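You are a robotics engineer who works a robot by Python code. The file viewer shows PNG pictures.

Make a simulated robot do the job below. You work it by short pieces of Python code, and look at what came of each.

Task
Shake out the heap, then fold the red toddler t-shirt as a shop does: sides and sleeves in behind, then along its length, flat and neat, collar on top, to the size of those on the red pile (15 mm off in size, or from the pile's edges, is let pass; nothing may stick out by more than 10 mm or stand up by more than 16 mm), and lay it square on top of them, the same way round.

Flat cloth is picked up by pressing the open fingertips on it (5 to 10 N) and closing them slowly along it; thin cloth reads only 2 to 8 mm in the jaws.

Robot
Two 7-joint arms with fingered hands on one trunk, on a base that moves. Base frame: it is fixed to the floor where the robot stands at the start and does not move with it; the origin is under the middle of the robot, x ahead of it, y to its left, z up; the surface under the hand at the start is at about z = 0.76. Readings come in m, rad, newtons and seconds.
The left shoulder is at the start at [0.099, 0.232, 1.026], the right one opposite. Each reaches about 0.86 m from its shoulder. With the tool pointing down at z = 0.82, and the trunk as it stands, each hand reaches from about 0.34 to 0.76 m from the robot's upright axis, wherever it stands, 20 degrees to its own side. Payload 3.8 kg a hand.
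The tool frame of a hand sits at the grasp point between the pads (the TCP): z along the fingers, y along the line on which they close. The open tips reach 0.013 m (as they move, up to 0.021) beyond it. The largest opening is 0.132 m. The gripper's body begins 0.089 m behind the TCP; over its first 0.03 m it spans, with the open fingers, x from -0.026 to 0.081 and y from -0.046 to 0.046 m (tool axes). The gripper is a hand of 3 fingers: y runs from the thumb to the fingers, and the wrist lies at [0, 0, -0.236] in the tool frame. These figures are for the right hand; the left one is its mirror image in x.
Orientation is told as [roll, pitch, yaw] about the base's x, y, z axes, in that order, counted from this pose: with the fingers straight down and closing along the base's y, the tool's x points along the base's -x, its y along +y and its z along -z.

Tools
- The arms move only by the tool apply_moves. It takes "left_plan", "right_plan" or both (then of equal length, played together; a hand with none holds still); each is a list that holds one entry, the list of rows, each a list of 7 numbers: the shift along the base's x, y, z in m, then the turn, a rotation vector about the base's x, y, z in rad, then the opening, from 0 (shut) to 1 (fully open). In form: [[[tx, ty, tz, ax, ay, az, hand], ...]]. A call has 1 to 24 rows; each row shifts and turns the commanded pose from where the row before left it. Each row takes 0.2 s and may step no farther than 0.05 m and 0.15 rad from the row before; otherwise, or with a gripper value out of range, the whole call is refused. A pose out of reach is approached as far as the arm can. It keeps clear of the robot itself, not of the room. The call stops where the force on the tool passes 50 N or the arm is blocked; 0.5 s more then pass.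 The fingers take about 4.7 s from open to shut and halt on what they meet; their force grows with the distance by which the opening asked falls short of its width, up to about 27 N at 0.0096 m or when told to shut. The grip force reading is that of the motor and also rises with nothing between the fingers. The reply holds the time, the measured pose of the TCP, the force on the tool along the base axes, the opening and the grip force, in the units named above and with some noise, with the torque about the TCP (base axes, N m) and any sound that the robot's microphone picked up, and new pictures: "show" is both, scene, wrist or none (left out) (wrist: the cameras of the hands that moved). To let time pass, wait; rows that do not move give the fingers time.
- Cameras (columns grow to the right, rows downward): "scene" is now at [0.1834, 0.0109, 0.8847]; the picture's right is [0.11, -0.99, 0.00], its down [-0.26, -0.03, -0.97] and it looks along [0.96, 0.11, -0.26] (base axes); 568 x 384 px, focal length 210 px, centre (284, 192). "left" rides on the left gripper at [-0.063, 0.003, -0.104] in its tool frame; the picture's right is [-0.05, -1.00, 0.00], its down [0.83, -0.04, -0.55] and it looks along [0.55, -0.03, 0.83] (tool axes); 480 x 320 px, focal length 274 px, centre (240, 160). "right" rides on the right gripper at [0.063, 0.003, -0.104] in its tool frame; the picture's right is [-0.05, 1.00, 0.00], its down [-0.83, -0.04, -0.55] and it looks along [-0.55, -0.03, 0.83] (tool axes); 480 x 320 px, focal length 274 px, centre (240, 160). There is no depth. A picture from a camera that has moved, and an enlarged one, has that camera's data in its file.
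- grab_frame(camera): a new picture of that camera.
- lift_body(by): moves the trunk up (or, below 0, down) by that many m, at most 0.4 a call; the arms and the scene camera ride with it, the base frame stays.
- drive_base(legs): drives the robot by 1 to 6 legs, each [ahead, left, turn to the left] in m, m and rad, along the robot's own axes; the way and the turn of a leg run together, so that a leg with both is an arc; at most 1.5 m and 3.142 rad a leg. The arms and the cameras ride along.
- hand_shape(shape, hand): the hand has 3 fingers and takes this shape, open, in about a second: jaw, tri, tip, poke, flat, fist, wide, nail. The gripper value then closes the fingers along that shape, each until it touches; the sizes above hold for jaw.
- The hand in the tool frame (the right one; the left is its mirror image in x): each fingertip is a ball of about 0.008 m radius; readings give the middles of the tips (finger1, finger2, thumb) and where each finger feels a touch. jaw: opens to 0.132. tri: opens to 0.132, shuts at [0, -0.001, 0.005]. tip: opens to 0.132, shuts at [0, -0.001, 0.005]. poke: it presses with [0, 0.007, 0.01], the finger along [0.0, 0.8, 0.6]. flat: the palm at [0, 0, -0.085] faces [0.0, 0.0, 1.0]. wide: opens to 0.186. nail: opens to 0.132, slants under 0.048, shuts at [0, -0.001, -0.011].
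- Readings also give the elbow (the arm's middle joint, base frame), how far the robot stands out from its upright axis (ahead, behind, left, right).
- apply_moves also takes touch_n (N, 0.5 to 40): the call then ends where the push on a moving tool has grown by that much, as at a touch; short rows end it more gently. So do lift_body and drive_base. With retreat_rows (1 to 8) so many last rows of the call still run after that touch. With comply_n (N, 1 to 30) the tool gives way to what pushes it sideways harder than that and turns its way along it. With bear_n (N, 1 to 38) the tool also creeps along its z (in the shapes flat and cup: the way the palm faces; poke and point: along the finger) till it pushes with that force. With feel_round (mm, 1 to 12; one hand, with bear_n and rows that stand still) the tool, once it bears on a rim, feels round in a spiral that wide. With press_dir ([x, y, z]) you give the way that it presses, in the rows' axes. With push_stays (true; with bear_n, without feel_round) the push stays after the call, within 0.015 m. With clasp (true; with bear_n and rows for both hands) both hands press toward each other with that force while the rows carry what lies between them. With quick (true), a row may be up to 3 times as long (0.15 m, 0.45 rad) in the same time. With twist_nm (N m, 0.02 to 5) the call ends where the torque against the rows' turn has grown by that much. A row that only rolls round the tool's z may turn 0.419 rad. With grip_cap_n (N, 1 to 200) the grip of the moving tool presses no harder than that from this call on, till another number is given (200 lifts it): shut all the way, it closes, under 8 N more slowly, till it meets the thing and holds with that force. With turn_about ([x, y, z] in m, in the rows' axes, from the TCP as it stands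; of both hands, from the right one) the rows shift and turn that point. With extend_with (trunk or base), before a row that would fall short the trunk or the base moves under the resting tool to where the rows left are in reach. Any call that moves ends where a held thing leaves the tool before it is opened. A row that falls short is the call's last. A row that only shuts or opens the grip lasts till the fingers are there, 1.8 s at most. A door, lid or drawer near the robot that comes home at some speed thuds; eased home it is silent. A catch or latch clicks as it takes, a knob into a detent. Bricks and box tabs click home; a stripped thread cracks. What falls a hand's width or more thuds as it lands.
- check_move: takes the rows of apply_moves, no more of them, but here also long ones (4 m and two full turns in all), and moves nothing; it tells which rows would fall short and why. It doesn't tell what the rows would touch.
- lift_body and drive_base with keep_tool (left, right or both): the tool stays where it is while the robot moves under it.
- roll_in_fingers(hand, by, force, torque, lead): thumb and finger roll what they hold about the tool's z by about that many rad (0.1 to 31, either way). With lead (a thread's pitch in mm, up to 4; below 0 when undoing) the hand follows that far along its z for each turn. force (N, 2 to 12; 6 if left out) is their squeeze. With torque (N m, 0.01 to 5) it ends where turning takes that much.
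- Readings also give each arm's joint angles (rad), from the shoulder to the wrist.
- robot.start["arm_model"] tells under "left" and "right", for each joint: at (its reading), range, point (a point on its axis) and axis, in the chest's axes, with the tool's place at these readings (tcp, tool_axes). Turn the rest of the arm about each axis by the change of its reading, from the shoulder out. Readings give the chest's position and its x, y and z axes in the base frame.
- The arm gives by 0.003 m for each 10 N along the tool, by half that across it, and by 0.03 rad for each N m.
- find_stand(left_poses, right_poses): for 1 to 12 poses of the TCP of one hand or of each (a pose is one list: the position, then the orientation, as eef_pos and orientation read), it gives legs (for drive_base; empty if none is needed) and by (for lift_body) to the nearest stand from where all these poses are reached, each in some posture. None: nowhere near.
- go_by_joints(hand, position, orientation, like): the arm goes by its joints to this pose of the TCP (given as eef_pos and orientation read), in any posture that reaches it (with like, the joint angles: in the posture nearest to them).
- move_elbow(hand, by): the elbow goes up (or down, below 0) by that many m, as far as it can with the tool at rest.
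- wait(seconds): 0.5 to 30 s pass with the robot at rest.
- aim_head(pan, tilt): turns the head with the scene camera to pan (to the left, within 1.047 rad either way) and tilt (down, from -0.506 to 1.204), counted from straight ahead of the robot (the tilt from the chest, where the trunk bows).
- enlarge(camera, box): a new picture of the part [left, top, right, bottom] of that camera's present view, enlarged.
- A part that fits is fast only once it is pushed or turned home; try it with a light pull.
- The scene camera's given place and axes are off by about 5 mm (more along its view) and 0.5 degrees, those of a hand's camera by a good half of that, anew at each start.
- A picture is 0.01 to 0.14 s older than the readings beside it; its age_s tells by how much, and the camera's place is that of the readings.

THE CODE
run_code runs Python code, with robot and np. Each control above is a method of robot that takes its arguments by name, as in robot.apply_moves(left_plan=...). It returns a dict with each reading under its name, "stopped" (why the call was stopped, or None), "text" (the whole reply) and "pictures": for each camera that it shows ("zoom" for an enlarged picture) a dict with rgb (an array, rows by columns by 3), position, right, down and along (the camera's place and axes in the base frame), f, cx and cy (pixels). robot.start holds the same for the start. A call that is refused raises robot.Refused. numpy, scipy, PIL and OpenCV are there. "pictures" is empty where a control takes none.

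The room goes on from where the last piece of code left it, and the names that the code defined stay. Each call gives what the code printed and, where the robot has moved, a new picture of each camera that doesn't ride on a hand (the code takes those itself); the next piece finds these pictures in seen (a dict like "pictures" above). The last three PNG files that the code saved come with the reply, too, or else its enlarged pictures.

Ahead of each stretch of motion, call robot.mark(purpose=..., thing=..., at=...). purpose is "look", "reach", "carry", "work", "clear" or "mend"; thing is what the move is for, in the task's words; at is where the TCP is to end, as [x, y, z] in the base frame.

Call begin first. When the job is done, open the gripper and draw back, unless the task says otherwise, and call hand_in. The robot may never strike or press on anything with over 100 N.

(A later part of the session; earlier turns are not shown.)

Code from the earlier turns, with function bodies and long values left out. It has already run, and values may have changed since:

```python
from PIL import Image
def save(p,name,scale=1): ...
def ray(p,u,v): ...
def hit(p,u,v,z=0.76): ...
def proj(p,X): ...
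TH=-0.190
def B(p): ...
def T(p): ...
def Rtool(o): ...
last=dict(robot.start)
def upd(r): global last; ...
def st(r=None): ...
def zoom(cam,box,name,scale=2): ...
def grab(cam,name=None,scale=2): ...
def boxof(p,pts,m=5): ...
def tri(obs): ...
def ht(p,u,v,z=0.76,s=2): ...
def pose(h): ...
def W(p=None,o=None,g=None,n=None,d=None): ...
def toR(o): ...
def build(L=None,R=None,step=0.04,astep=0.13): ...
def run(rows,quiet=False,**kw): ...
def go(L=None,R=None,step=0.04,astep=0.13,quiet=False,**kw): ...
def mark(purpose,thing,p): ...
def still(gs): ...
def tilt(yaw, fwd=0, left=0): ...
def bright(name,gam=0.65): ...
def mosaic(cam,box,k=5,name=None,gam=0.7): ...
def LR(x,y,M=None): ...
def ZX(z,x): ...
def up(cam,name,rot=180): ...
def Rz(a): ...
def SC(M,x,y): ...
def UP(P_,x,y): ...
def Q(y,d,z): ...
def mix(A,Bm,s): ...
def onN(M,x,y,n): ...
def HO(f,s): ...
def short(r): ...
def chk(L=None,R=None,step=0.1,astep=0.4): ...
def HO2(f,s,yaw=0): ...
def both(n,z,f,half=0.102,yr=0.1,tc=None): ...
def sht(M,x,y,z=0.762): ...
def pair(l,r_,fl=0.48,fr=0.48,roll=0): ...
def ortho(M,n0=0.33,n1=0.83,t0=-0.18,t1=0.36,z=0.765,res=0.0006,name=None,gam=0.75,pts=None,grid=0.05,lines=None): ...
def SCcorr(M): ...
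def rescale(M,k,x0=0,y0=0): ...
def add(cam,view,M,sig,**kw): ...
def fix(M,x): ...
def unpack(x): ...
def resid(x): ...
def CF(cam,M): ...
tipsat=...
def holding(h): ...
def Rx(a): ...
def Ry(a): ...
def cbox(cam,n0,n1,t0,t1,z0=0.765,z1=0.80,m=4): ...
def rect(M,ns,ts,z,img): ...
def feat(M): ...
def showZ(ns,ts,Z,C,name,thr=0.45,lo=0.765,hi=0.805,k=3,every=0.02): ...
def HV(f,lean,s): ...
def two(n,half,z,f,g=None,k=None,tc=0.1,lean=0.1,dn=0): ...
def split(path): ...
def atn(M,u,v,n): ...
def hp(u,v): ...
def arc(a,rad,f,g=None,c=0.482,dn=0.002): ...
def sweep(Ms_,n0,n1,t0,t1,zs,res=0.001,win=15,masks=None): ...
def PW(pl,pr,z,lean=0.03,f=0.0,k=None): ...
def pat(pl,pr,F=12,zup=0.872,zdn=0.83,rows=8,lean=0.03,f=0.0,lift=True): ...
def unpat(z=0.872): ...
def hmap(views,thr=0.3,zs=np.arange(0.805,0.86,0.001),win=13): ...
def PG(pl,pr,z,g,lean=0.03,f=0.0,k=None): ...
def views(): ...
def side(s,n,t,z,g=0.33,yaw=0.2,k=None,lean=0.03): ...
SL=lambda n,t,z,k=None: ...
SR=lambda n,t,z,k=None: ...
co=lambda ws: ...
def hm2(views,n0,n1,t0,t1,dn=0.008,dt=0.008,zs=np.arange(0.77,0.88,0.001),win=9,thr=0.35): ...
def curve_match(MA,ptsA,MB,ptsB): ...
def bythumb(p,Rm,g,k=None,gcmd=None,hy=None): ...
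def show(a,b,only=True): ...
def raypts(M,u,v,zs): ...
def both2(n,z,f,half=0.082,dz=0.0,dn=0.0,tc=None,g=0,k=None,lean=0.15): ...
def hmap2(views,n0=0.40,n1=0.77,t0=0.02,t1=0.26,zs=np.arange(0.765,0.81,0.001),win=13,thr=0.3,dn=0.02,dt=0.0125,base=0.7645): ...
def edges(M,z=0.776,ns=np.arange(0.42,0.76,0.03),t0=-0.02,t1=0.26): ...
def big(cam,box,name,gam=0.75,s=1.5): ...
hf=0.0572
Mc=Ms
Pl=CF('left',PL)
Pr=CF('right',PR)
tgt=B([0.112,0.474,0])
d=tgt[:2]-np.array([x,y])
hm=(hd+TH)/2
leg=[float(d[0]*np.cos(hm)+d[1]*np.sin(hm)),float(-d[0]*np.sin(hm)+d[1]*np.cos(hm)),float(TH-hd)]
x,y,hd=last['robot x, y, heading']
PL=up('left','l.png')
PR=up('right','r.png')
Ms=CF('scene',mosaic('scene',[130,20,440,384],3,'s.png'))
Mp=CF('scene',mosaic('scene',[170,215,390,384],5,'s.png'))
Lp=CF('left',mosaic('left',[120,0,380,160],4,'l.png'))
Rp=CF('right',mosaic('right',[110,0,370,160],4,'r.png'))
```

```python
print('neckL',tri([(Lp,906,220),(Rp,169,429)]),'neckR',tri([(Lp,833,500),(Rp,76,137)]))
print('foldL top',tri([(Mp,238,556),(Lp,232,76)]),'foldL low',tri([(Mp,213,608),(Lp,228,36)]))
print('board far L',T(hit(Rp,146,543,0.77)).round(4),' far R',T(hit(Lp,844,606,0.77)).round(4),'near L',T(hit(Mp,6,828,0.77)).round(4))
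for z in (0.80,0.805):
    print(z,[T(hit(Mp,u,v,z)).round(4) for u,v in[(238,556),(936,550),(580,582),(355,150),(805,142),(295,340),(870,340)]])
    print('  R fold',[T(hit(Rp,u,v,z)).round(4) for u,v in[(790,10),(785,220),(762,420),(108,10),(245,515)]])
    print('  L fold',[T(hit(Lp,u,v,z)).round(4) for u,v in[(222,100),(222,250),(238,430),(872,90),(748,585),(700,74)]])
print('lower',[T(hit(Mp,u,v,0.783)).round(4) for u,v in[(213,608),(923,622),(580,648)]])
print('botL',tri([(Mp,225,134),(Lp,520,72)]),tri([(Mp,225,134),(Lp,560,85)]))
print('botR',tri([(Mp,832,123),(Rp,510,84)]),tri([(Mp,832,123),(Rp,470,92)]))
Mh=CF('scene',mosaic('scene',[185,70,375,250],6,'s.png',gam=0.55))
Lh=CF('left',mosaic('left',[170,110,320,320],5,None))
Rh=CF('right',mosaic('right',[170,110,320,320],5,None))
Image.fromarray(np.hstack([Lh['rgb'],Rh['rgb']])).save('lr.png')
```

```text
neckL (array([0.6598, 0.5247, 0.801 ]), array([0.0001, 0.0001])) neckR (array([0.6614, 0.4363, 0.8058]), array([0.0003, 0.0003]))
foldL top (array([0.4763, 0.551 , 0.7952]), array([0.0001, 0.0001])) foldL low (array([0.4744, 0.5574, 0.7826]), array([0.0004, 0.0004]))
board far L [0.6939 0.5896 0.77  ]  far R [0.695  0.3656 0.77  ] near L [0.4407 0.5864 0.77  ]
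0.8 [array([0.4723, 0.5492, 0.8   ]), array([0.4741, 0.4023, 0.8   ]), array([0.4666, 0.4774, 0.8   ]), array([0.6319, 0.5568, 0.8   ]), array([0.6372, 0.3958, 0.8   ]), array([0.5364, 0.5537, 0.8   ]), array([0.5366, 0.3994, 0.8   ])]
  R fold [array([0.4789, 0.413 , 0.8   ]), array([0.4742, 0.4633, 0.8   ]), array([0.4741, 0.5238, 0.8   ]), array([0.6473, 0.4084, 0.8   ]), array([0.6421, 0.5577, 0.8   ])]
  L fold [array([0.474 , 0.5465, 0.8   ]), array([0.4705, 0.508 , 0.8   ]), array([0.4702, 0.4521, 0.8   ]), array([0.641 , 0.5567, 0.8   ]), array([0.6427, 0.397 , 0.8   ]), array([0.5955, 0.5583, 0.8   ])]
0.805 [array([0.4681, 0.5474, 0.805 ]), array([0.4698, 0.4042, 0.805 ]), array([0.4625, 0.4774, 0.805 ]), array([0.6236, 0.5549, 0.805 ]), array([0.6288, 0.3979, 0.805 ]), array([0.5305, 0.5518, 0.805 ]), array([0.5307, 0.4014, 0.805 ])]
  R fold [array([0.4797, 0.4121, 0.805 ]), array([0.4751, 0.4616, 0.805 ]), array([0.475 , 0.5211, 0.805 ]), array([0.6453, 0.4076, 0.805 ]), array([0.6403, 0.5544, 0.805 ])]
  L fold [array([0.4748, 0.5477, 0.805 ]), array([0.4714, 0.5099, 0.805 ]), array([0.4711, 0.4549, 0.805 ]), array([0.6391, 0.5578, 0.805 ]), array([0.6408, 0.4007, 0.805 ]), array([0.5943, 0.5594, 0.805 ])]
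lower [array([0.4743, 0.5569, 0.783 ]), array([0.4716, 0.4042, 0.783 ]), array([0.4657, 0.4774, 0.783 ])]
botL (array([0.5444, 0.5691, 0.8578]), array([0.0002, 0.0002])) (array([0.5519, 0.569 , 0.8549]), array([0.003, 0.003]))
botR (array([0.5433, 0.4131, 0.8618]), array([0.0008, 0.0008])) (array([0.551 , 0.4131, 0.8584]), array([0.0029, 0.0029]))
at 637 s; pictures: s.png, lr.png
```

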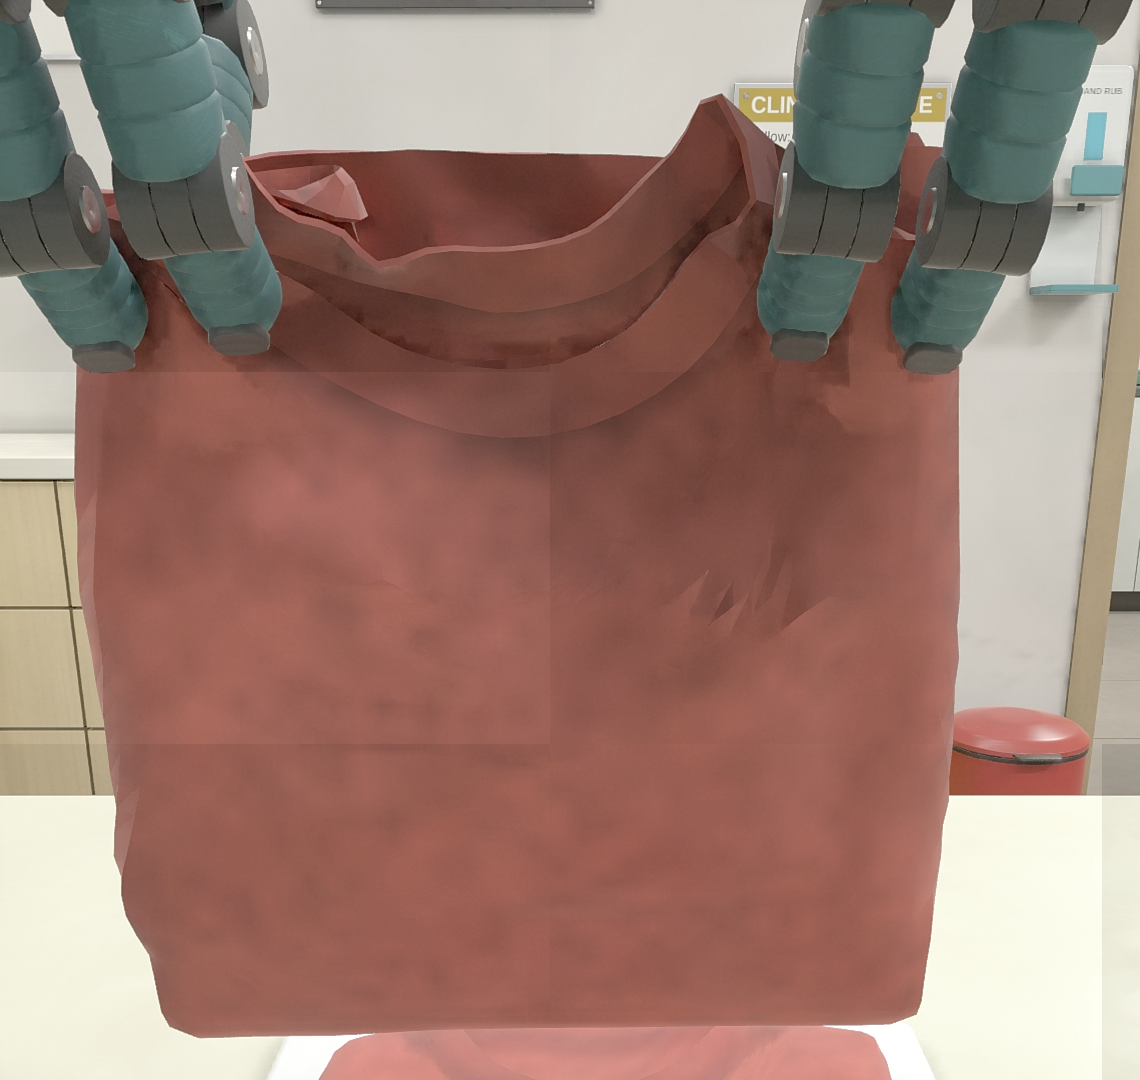

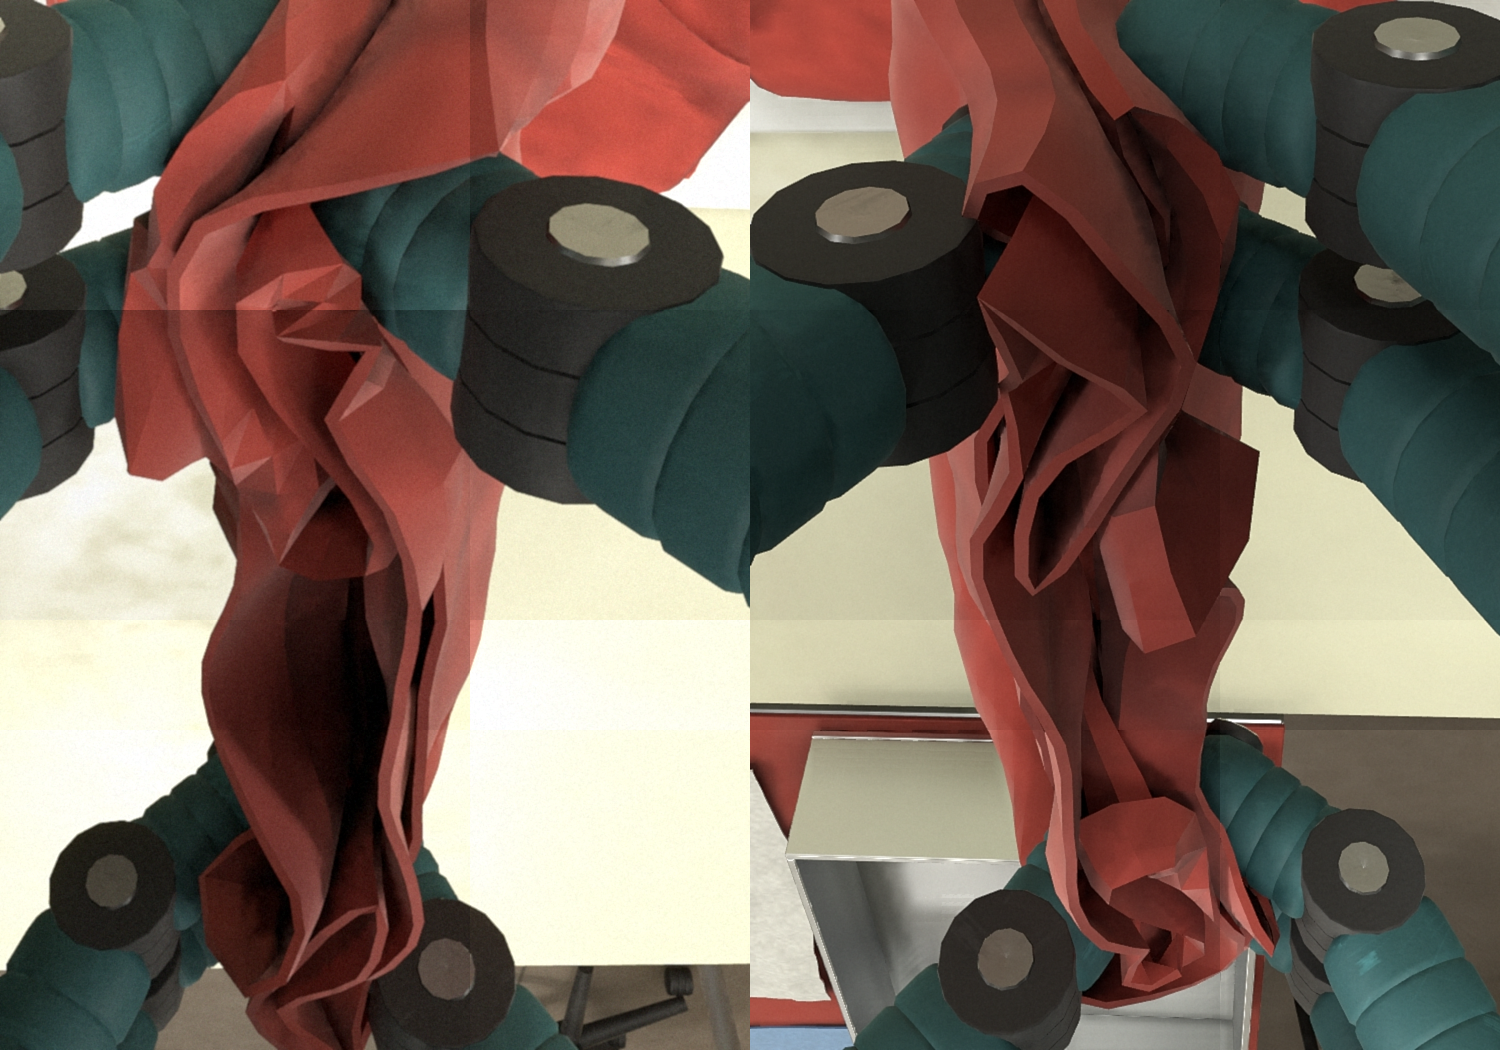

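```python
print('neckR',tri([(Mh,712,98),(Rh,1165-750,645)]))
print('neckL',tri([(Lh,130,472),(Rh,1272-750,950)]))
print('shR',tri([(Mh,915,236),(Rh,1118-750,118)]))
for nm,(u,v),n in [('L top',(76,400),0.537),('R top',(958,400),0.537),('L mid',(100,700),0.54),('R mid',(955,700),0.54),('L low',(122,890),0.543),('R low',(935,890),0.543),('botL',(200,1037),0.545),('botM',(550,1028),0.545),('botR',(890,1022),0.545),('hem',(500,152),0.548),('hemL',(110,193),0.53),('hemR',(915,135),0.55),('front neck',(510,437),0.523),('back neck',(510,250),0.525)]:
    print(nm,atn(Mh,u,v,n).round(4))
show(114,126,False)
```

```text
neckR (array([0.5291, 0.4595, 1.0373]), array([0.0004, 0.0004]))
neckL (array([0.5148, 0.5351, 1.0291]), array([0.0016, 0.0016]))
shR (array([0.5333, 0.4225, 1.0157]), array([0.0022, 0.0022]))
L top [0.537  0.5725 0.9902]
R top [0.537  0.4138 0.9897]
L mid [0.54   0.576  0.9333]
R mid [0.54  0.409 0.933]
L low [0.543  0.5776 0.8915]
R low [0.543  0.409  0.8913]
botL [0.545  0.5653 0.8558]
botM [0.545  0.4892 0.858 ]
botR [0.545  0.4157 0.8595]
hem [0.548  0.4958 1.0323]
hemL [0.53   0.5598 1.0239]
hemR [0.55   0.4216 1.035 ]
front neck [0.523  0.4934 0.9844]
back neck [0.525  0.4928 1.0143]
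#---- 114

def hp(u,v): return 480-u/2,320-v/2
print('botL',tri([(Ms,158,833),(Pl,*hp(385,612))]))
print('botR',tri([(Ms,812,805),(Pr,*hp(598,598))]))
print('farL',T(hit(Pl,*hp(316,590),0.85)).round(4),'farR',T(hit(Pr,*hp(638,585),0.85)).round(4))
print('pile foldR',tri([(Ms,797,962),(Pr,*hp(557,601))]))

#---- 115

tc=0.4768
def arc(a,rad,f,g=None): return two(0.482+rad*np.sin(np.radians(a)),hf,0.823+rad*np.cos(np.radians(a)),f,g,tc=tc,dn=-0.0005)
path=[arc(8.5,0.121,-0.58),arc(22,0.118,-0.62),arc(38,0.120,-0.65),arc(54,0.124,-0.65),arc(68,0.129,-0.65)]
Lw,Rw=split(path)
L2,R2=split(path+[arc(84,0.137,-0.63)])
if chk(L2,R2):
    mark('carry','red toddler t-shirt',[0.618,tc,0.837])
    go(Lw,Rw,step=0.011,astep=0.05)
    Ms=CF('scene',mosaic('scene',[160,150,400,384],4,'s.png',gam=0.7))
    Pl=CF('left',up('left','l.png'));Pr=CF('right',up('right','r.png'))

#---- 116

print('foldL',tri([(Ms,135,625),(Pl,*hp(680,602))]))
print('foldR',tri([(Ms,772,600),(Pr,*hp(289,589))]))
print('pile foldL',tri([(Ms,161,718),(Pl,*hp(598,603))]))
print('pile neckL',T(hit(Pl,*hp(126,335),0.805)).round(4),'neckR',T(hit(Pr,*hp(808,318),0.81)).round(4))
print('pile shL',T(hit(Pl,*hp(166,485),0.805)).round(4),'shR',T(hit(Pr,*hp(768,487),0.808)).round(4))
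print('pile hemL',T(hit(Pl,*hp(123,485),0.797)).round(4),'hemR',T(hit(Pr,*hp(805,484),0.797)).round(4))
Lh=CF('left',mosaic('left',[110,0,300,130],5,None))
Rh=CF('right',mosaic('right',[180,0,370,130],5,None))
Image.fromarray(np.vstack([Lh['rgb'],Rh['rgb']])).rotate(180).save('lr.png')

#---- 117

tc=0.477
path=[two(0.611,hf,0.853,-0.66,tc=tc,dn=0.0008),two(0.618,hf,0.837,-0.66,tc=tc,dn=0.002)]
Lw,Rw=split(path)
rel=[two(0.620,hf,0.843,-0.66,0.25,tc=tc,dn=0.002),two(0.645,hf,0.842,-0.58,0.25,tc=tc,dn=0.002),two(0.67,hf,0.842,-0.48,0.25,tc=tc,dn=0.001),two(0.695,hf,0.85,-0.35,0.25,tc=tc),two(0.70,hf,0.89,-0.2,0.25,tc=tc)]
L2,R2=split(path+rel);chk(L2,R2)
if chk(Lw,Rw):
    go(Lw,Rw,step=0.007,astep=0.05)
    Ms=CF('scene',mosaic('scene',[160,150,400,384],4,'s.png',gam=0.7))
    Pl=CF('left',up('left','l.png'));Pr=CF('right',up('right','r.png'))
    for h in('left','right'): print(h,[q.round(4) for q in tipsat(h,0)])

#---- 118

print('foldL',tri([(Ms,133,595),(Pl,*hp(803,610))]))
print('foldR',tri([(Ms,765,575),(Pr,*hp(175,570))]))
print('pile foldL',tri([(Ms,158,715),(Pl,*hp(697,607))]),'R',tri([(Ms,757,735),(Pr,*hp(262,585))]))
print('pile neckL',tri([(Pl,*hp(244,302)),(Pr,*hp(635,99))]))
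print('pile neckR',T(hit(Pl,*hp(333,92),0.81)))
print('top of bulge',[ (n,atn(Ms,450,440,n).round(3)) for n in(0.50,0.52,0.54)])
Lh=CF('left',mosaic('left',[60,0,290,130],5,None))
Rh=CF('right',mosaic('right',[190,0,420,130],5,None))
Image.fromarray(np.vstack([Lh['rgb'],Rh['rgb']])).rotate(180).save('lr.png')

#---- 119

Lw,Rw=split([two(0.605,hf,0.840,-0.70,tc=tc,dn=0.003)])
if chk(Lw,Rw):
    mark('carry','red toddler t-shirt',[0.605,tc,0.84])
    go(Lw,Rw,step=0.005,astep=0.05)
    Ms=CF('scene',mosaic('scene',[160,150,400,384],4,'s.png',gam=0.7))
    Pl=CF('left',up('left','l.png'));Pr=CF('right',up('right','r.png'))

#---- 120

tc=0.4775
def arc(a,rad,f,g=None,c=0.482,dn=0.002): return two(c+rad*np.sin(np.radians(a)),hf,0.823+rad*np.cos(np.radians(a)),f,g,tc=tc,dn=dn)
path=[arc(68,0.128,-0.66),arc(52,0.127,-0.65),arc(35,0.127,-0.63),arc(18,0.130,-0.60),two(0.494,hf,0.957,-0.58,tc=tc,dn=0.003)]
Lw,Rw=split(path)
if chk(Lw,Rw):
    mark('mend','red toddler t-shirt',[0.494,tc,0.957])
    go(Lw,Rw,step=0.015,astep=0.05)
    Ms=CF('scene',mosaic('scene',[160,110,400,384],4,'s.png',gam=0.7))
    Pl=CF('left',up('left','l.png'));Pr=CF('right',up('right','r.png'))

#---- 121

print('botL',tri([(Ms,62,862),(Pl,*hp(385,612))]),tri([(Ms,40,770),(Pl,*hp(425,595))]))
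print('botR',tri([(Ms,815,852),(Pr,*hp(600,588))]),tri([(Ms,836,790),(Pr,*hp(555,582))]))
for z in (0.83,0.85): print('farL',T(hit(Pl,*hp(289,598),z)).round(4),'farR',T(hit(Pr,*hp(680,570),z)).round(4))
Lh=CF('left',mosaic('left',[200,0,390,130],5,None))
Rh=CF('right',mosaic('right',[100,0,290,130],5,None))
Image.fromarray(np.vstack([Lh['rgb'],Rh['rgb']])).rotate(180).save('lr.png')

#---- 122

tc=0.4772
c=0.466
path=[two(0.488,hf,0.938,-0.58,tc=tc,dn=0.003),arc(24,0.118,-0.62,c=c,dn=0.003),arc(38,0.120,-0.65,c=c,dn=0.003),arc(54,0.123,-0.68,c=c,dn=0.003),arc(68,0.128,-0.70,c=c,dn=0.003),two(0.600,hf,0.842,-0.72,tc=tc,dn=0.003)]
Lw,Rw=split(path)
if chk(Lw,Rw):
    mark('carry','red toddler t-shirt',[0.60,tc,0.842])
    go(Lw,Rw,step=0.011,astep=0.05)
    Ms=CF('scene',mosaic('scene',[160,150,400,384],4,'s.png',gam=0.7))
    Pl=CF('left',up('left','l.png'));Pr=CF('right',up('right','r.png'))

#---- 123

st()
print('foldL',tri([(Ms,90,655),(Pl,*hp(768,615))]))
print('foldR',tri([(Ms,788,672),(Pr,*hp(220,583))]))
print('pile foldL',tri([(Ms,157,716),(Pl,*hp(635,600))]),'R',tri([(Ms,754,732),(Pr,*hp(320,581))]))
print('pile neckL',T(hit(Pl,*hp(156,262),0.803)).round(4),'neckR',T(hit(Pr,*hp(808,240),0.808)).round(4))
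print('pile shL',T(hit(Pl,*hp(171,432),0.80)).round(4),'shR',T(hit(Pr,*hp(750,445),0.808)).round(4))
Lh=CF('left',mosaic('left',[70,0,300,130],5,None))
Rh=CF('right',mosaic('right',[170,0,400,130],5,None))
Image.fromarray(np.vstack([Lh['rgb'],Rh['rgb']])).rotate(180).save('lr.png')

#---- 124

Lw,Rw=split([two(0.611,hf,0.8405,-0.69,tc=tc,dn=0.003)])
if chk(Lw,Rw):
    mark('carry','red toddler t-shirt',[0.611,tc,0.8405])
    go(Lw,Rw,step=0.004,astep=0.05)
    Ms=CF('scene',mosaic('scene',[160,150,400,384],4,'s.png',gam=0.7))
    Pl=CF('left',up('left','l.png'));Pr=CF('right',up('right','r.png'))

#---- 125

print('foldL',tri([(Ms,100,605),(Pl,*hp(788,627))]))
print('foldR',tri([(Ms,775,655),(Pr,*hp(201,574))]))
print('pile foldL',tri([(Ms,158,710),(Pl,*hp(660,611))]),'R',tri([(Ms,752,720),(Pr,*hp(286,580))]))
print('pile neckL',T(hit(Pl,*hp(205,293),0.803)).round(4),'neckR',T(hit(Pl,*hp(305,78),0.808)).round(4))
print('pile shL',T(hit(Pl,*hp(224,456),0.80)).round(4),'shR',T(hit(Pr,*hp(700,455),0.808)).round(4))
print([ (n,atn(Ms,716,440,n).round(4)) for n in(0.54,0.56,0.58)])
at 637 s; pictures: none, as the robot has not moved
```

```python
tc=0.4762
path=[two(0.515,hf,0.998,-0.17,tc=0.484,dn=0.0),two(0.497,hf,0.975,-0.42,tc=0.478,dn=0.0),two(0.490,hf,0.962,-0.56,tc=tc,dn=0.001)]
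Lw,Rw=split(path)
def arc(a,rad,f,g=None,c=0.456,dn=0.002): return two(c+rad*np.sin(np.radians(a)),hf,0.823+rad*np.cos(np.radians(a)),f,g,tc=tc,dn=dn)
fut=[arc(24,0.124,-0.62),arc(54,0.127,-0.68),two(0.603,hf,0.841,-0.70,tc=tc,dn=0.002),two(0.637,hf,0.842,-0.59,0.27,tc=tc,dn=0.002),two(0.664,hf,0.842,-0.47,0.27,tc=tc,dn=0.001),two(0.689,hf,0.85,-0.34,0.27,tc=tc),two(0.692,hf,0.885,-0.2,0.27,tc=tc)]
L2,R2=split(path+fut);chk(L2,R2)
if chk(Lw,Rw):
    mark('carry','red toddler t-shirt',[0.603,tc,0.841])
    go(Lw,Rw,step=0.011,astep=0.05)
    print(holding('left'),holding('right'))
    Ms=CF('scene',mosaic('scene',[150,90,400,384],4,'s.png',gam=0.6))
    Pl=CF('left',up('left','l.png'));Pr=CF('right',up('right','r.png'))
```

```text
['every row is in reach']
['every row is in reach']
  >> left joints allow a turn about the tool's z of: [4.363, -2.443] | right joints allow a turn about the tool's z of: [5.411, -1.222]
left T [0.4902 0.533  0.9623] rpyT [0.56  0.085 1.626] F [-0.3 -0.6  0.3] w 0.0097 gf 27.0 q [ 2.31  0.87 -1.87  1.66 -0.59  1.4   0.99]
right T [0.4891 0.4187 0.963 ] rpyT [ 0.562 -0.086  1.515] F [ 0.4  1.4 -0.6] w 0.0 gf 27.0 q [ 1.76  0.82 -1.06  1.66  2.12 -1.8  -1.78]
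stopped None t 639.7
(-0.0038, 0.0159) (-0.0102, 0.0166)
at 640 s; pictures: scene, s.png, l.png, r.png
```

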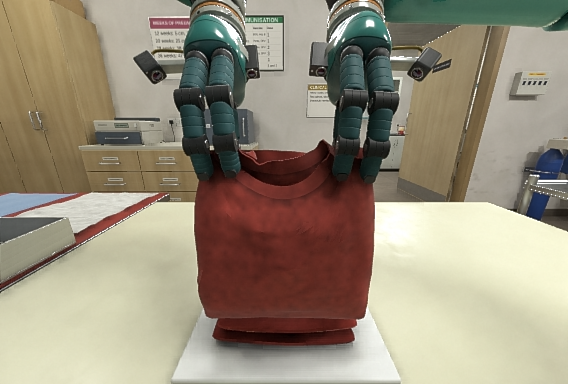

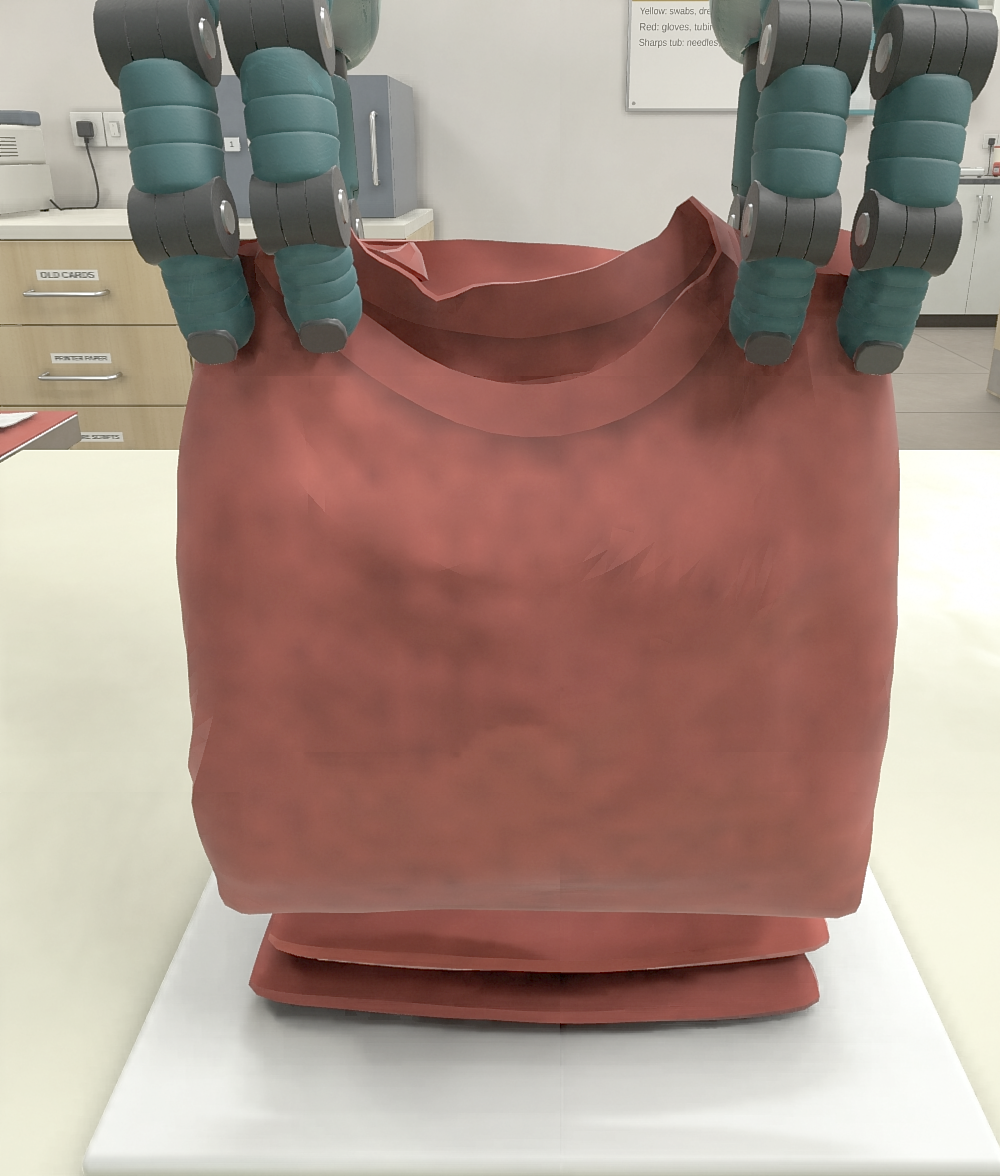

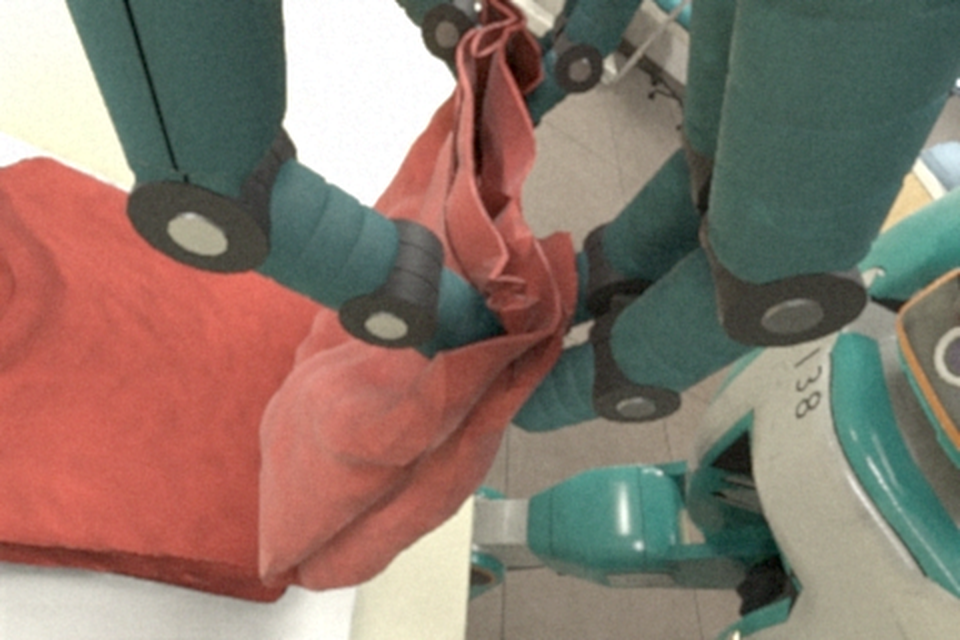

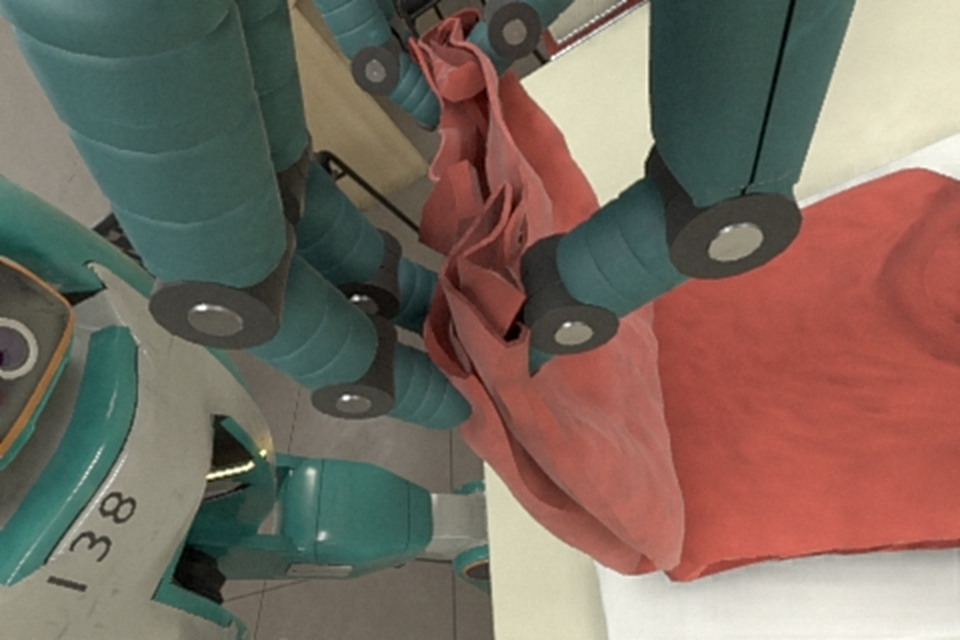

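```python
def hp(u,v): return 480-u/2,320-v/2
print('botL',tri([(Ms,232,910),(Pl,*hp(300,586))]),tri([(Ms,232,910),(Pl,*hp(270,586))]))
print('botR',tri([(Ms,852,914),(Pr,*hp(640,573))]),tri([(Ms,852,914),(Pr,*hp(675,568))]))
for z in (0.81,0.82,0.83): print(z,'farL',T(hit(Pl,*hp(261,575),z)).round(4),'farR',T(hit(Pr,*hp(681,555),z)).round(4),'nearL',T(hit(Pl,*hp(360,582),z)).round(4),'nearR',T(hit(Pr,*hp(615,571),z)).round(4))
Lh=CF('left',mosaic('left',[190,0,390,200],5,None))
Rh=CF('right',mosaic('right',[100,0,300,200],5,None))
Image.fromarray(np.hstack([Rh['rgb'],Lh['rgb']])).rotate(180).save('lr.png')
print(last['text'])
```

```text
botL (array([0.4733, 0.5565, 0.8112]), array([0.0018, 0.0018])) (array([0.4818, 0.5584, 0.803 ]), array([0.0037, 0.0037]))
botR (array([0.471 , 0.4004, 0.8128]), array([0.0016, 0.0016])) (array([0.4812, 0.3991, 0.8036]), array([0.0048, 0.0048]))
0.81 farL [0.4895 0.5535 0.81  ] farR [0.4886 0.4059 0.81  ] nearL [0.4497 0.549  0.81  ] nearR [0.4609 0.4051 0.81  ]
0.82 farL [0.4915 0.5558 0.82  ] farR [0.4907 0.4033 0.82  ] nearL [0.4534 0.5514 0.82  ] nearR [0.4642 0.4025 0.82  ]
0.83 farL [0.4935 0.558  0.83  ] farR [0.4928 0.4007 0.83  ] nearL [0.457  0.5539 0.83  ] nearR [0.4675 0.3999 0.83  ]
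t: 0.0
left_eef_pos: [0.4982, 0.2251, 0.9838]
left_orientation: [-0.004, -0.007, -0.005]
left_contact_force: [0.0, 0.0, 0.0]
left_wrist_torque: [0.0, 0.0, 0.0]
left_gripper_width: 0.1319
left_gripper_force: 0.1
left_shape: jaw
left_fingertips: [[-0.0124, 0.0742, 0.0048], [0.0124, 0.0748, 0.0052], [-0.0005, -0.0749, 0.0036]]
left_joint angles: [2.595, 1.372, -1.614, 1.754, -1.101, 1.693, -0.654]
left_elbow: [0.2982, 0.4438, 1.1681]
right_eef_pos: [0.4737, -0.1427, 1.0584]
right_orientation: [0.007, -0.009, -0.002]
right_contact_force: [0.0, 0.0, 0.0]
right_wrist_torque: [0.0, 0.0, 0.0]
right_gripper_width: 0.1319
right_gripper_force: 0.0
right_shape: jaw
right_fingertips: [[0.0123, 0.0743, 0.0043], [-0.0127, 0.0744, 0.0055], [-0.0002, -0.0749, 0.0045]]
right_joint angles: [2.735, 1.168, -1.552, 1.634, 2.173, -1.792, -0.487]
right_elbow: [0.317, -0.385, 1.21]
trunk travel left (down, up): [-0.311, 0.171]
robot x, y, heading: [-0.0003, -0.0013, -0.001]
stands out: [0.58, 0.29, 0.52, 0.46]
chest position: [0.0533, -0.0, 1.012]
chest axes: [[0.8495, 0.0, -0.5276], [0.0, 1.0, 0.0], [0.5276, 0.0, 0.8495]]
head pan, tilt: [0.112, 0.264]
at 640 s; pictures: lr.png
```

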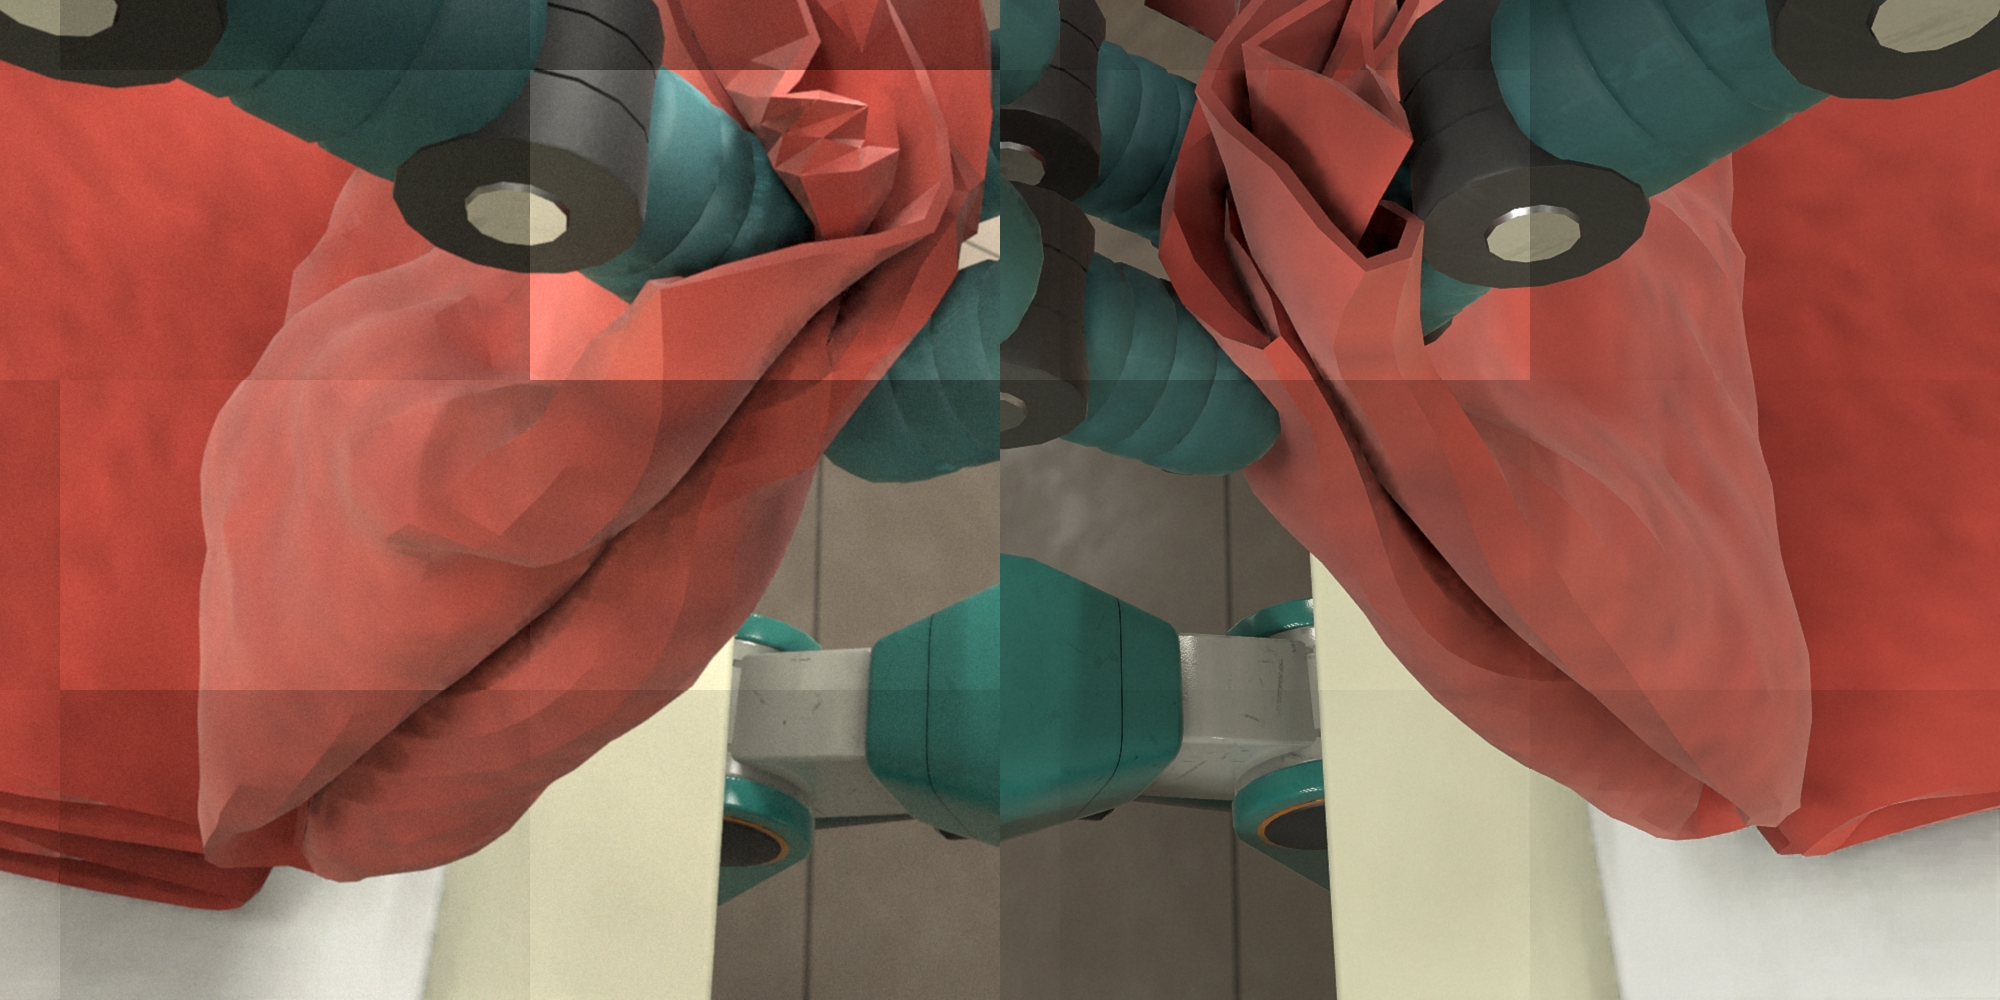

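```python
tc=0.4758
def arc(a,rad,f,g=None,c=0.474,dn=0.001): return two(c+rad*np.sin(np.radians(a)),hf,0.803+rad*np.cos(np.radians(a)),f,g,tc=tc,dn=dn)
path=[two(0.478,hf,0.957,-0.58,k=4,tc=tc,dn=0.0007),two(0.479,hf,0.949,-0.58,k=2,tc=tc,dn=0.0007),arc(12,0.145,-0.60),arc(26,0.140,-0.62),arc(42,0.137,-0.66)]
Lw,Rw=split(path)
if chk(Lw,Rw):
    go(Lw,Rw,step=0.010,astep=0.05)
    print(holding('left'),holding('right'))
    Ms=CF('scene',mosaic('scene',[160,150,400,384],4,'s.png',gam=0.7))
    Pl=CF('left',up('left','l.png'));Pr=CF('right',up('right','r.png'))
```

```text
['every row is in reach']
  >> left joints allow a turn about the tool's z of: [4.014, -2.618] | right joints allow a turn about the tool's z of: [5.585, -0.873]
left T [0.5666 0.5335 0.9054] rpyT [0.661 0.077 1.63 ] F [ 0.1 -0.5  0.2] w 0.0095 gf 26.8 q [ 2.11  0.64 -1.89  1.14 -0.58  1.62  0.75]
right T [0.5645 0.4188 0.9045] rpyT [ 0.656 -0.077  1.515] F [ 0.2  1.8 -0.2] w 0.0 gf 26.9 q [ 1.8   0.65 -1.28  1.16  2.12 -1.85 -2.15]
stopped None t 644.0
(-0.0038, 0.0159) (-0.0085, 0.0149)
at 644 s; pictures: scene, s.png, l.png, r.png
```

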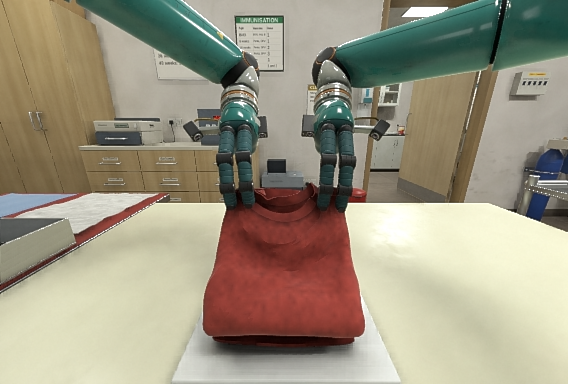

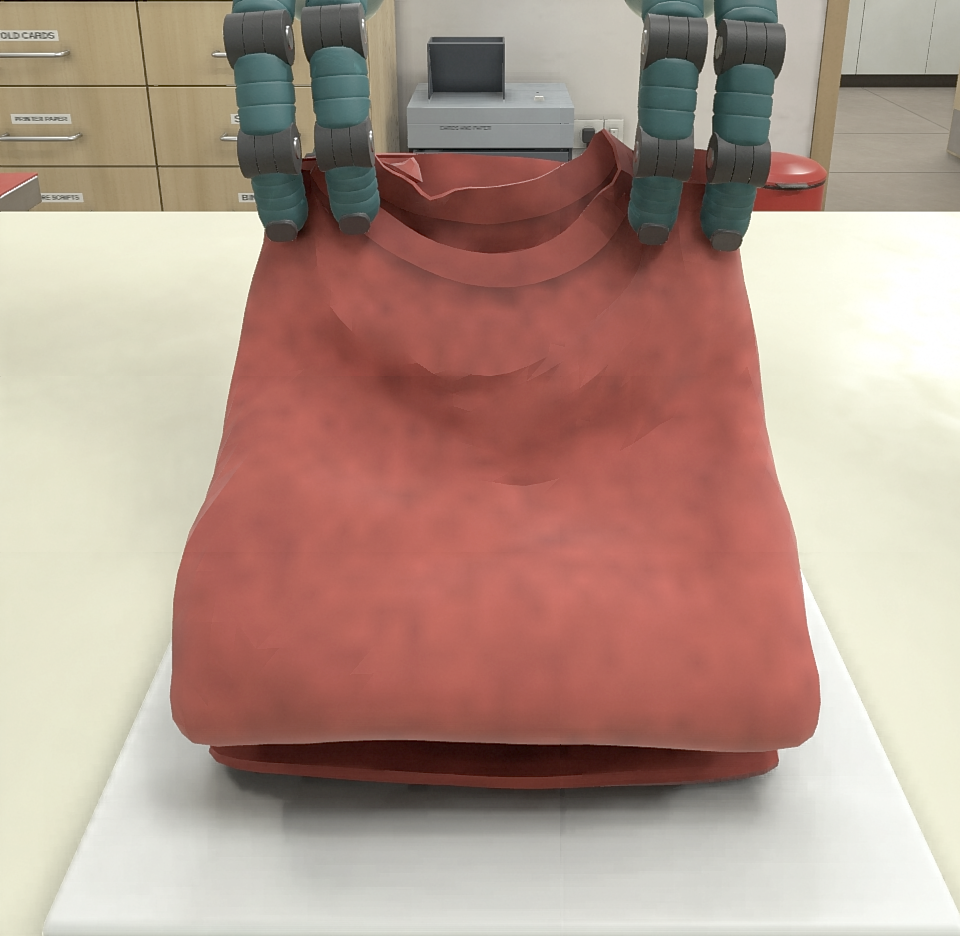

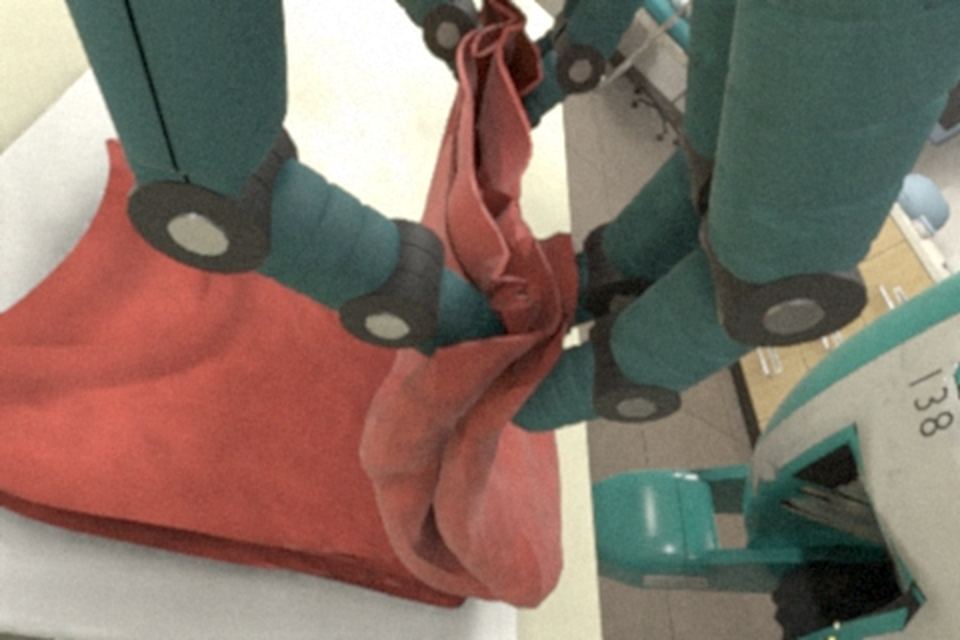

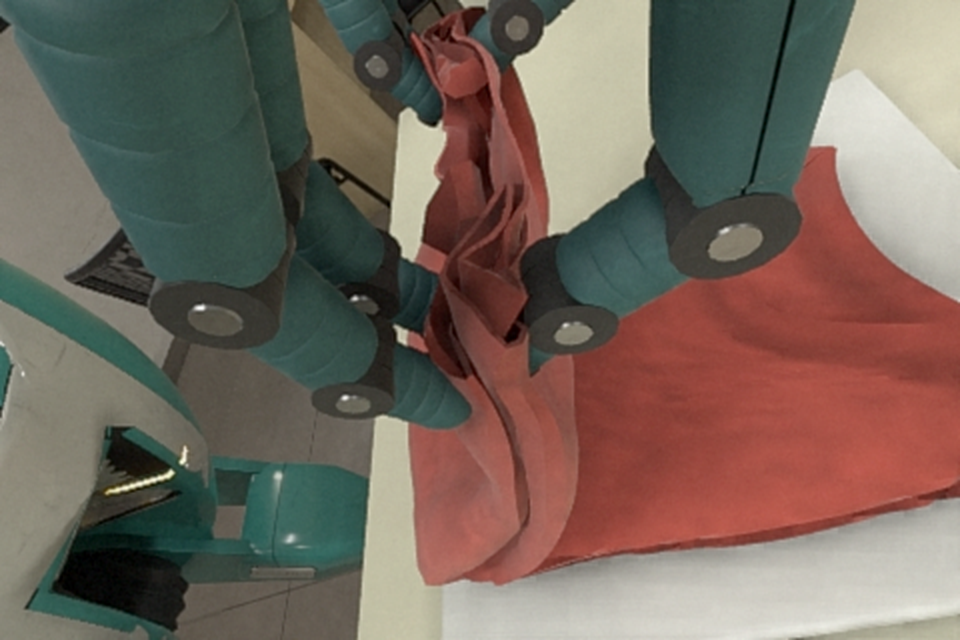

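```python
print('foldL',tri([(Ms,174,705),(Pl,*hp(535,605))]),tri([(Ms,190,738),(Pl,*hp(505,600))]))
print('foldR',tri([(Ms,818,712),(Pr,*hp(428,584))]),tri([(Ms,805,743),(Pr,*hp(462,580))]))
print('pile low L',tri([(Ms,210,756),(Pl,*hp(462,603))]),'R',tri([(Ms,777,765),(Pr,*hp(500,583))]))
Lh=CF('left',mosaic('left',[180,0,330,130],6,None))
Rh=CF('right',mosaic('right',[160,0,310,130],6,None))
Image.fromarray(np.hstack([Rh['rgb'],Lh['rgb']])).rotate(180).save('lr.png')
```

```text
foldL (array([0.4631, 0.5584, 0.8125]), array([0.0007, 0.0007])) (array([0.466 , 0.5561, 0.7985]), array([0.0016, 0.0016]))
foldR (array([0.4658, 0.3999, 0.8078]), array([0.0014, 0.0014])) (array([0.4702, 0.4016, 0.7927]), array([0.0029, 0.0029]))
pile low L (array([0.4746, 0.556 , 0.7812]), array([0.0013, 0.0013])) R (array([0.4773, 0.4035, 0.7751]), array([0.0014, 0.0014]))
at 644 s; pictures: lr.png
```

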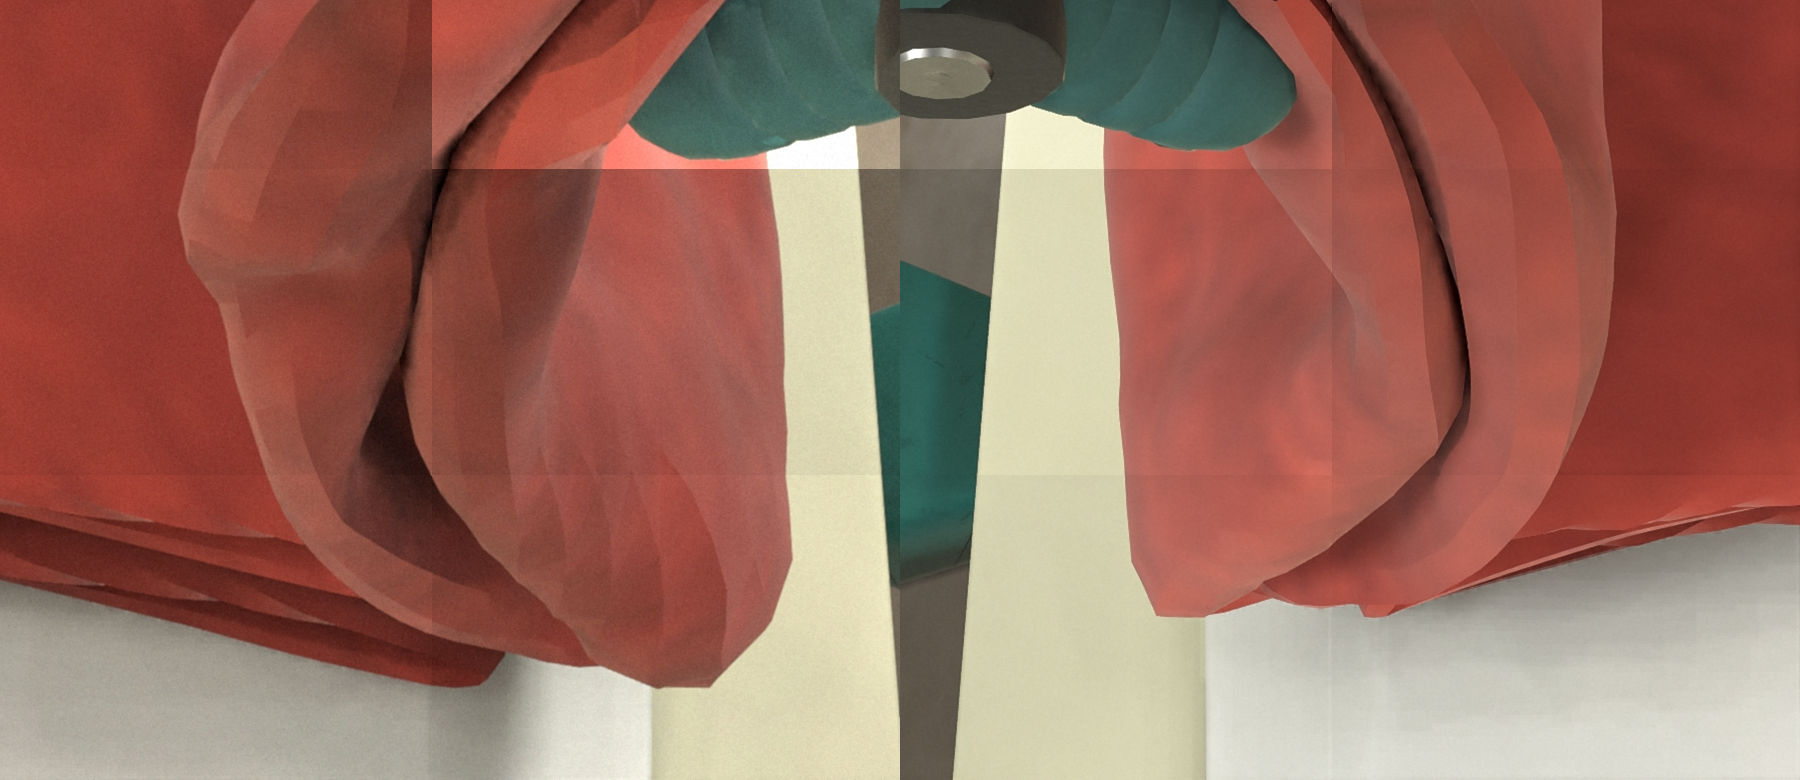

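```python
tc=0.4755
path=[arc(55,0.137,-0.68,dn=0.0015),arc(66,0.138,-0.69,dn=0.002),two(0.607,hf,0.844,-0.69,tc=tc,dn=0.002)]
Lw,Rw=split(path)
if chk(Lw,Rw):
    go(Lw,Rw,step=0.009,astep=0.05)
    print(holding('left'),holding('right'))
    Ms=CF('scene',mosaic('scene',[160,150,400,384],4,'s.png',gam=0.7))
    Pl=CF('left',up('left','l.png'));Pr=CF('right',up('right','r.png'))
```

```text
['every row is in reach']
  >> left joints allow a turn about the tool's z of: [3.665, -2.618] | right joints allow a turn about the tool's z of: [5.585, -0.524]
left T [0.6091 0.5329 0.8427] rpyT [0.689 0.075 1.633] F [ 0.  -0.6  0.2] w 0.0095 gf 27.2 q [ 1.94  0.4  -1.9   0.64 -0.62  1.77  0.56]
right T [0.6049 0.4182 0.8442] rpyT [ 0.698 -0.077  1.502] F [ 0.2  1.5 -0.1] w 0.0 gf 27.4 q [ 1.77  0.44 -1.31  0.68  2.01 -1.92 -2.43]
stopped None t 646.5
(-0.0038, 0.0159) (-0.0085, 0.0149)
at 648 s; pictures: scene, s.png, l.png, r.png
```

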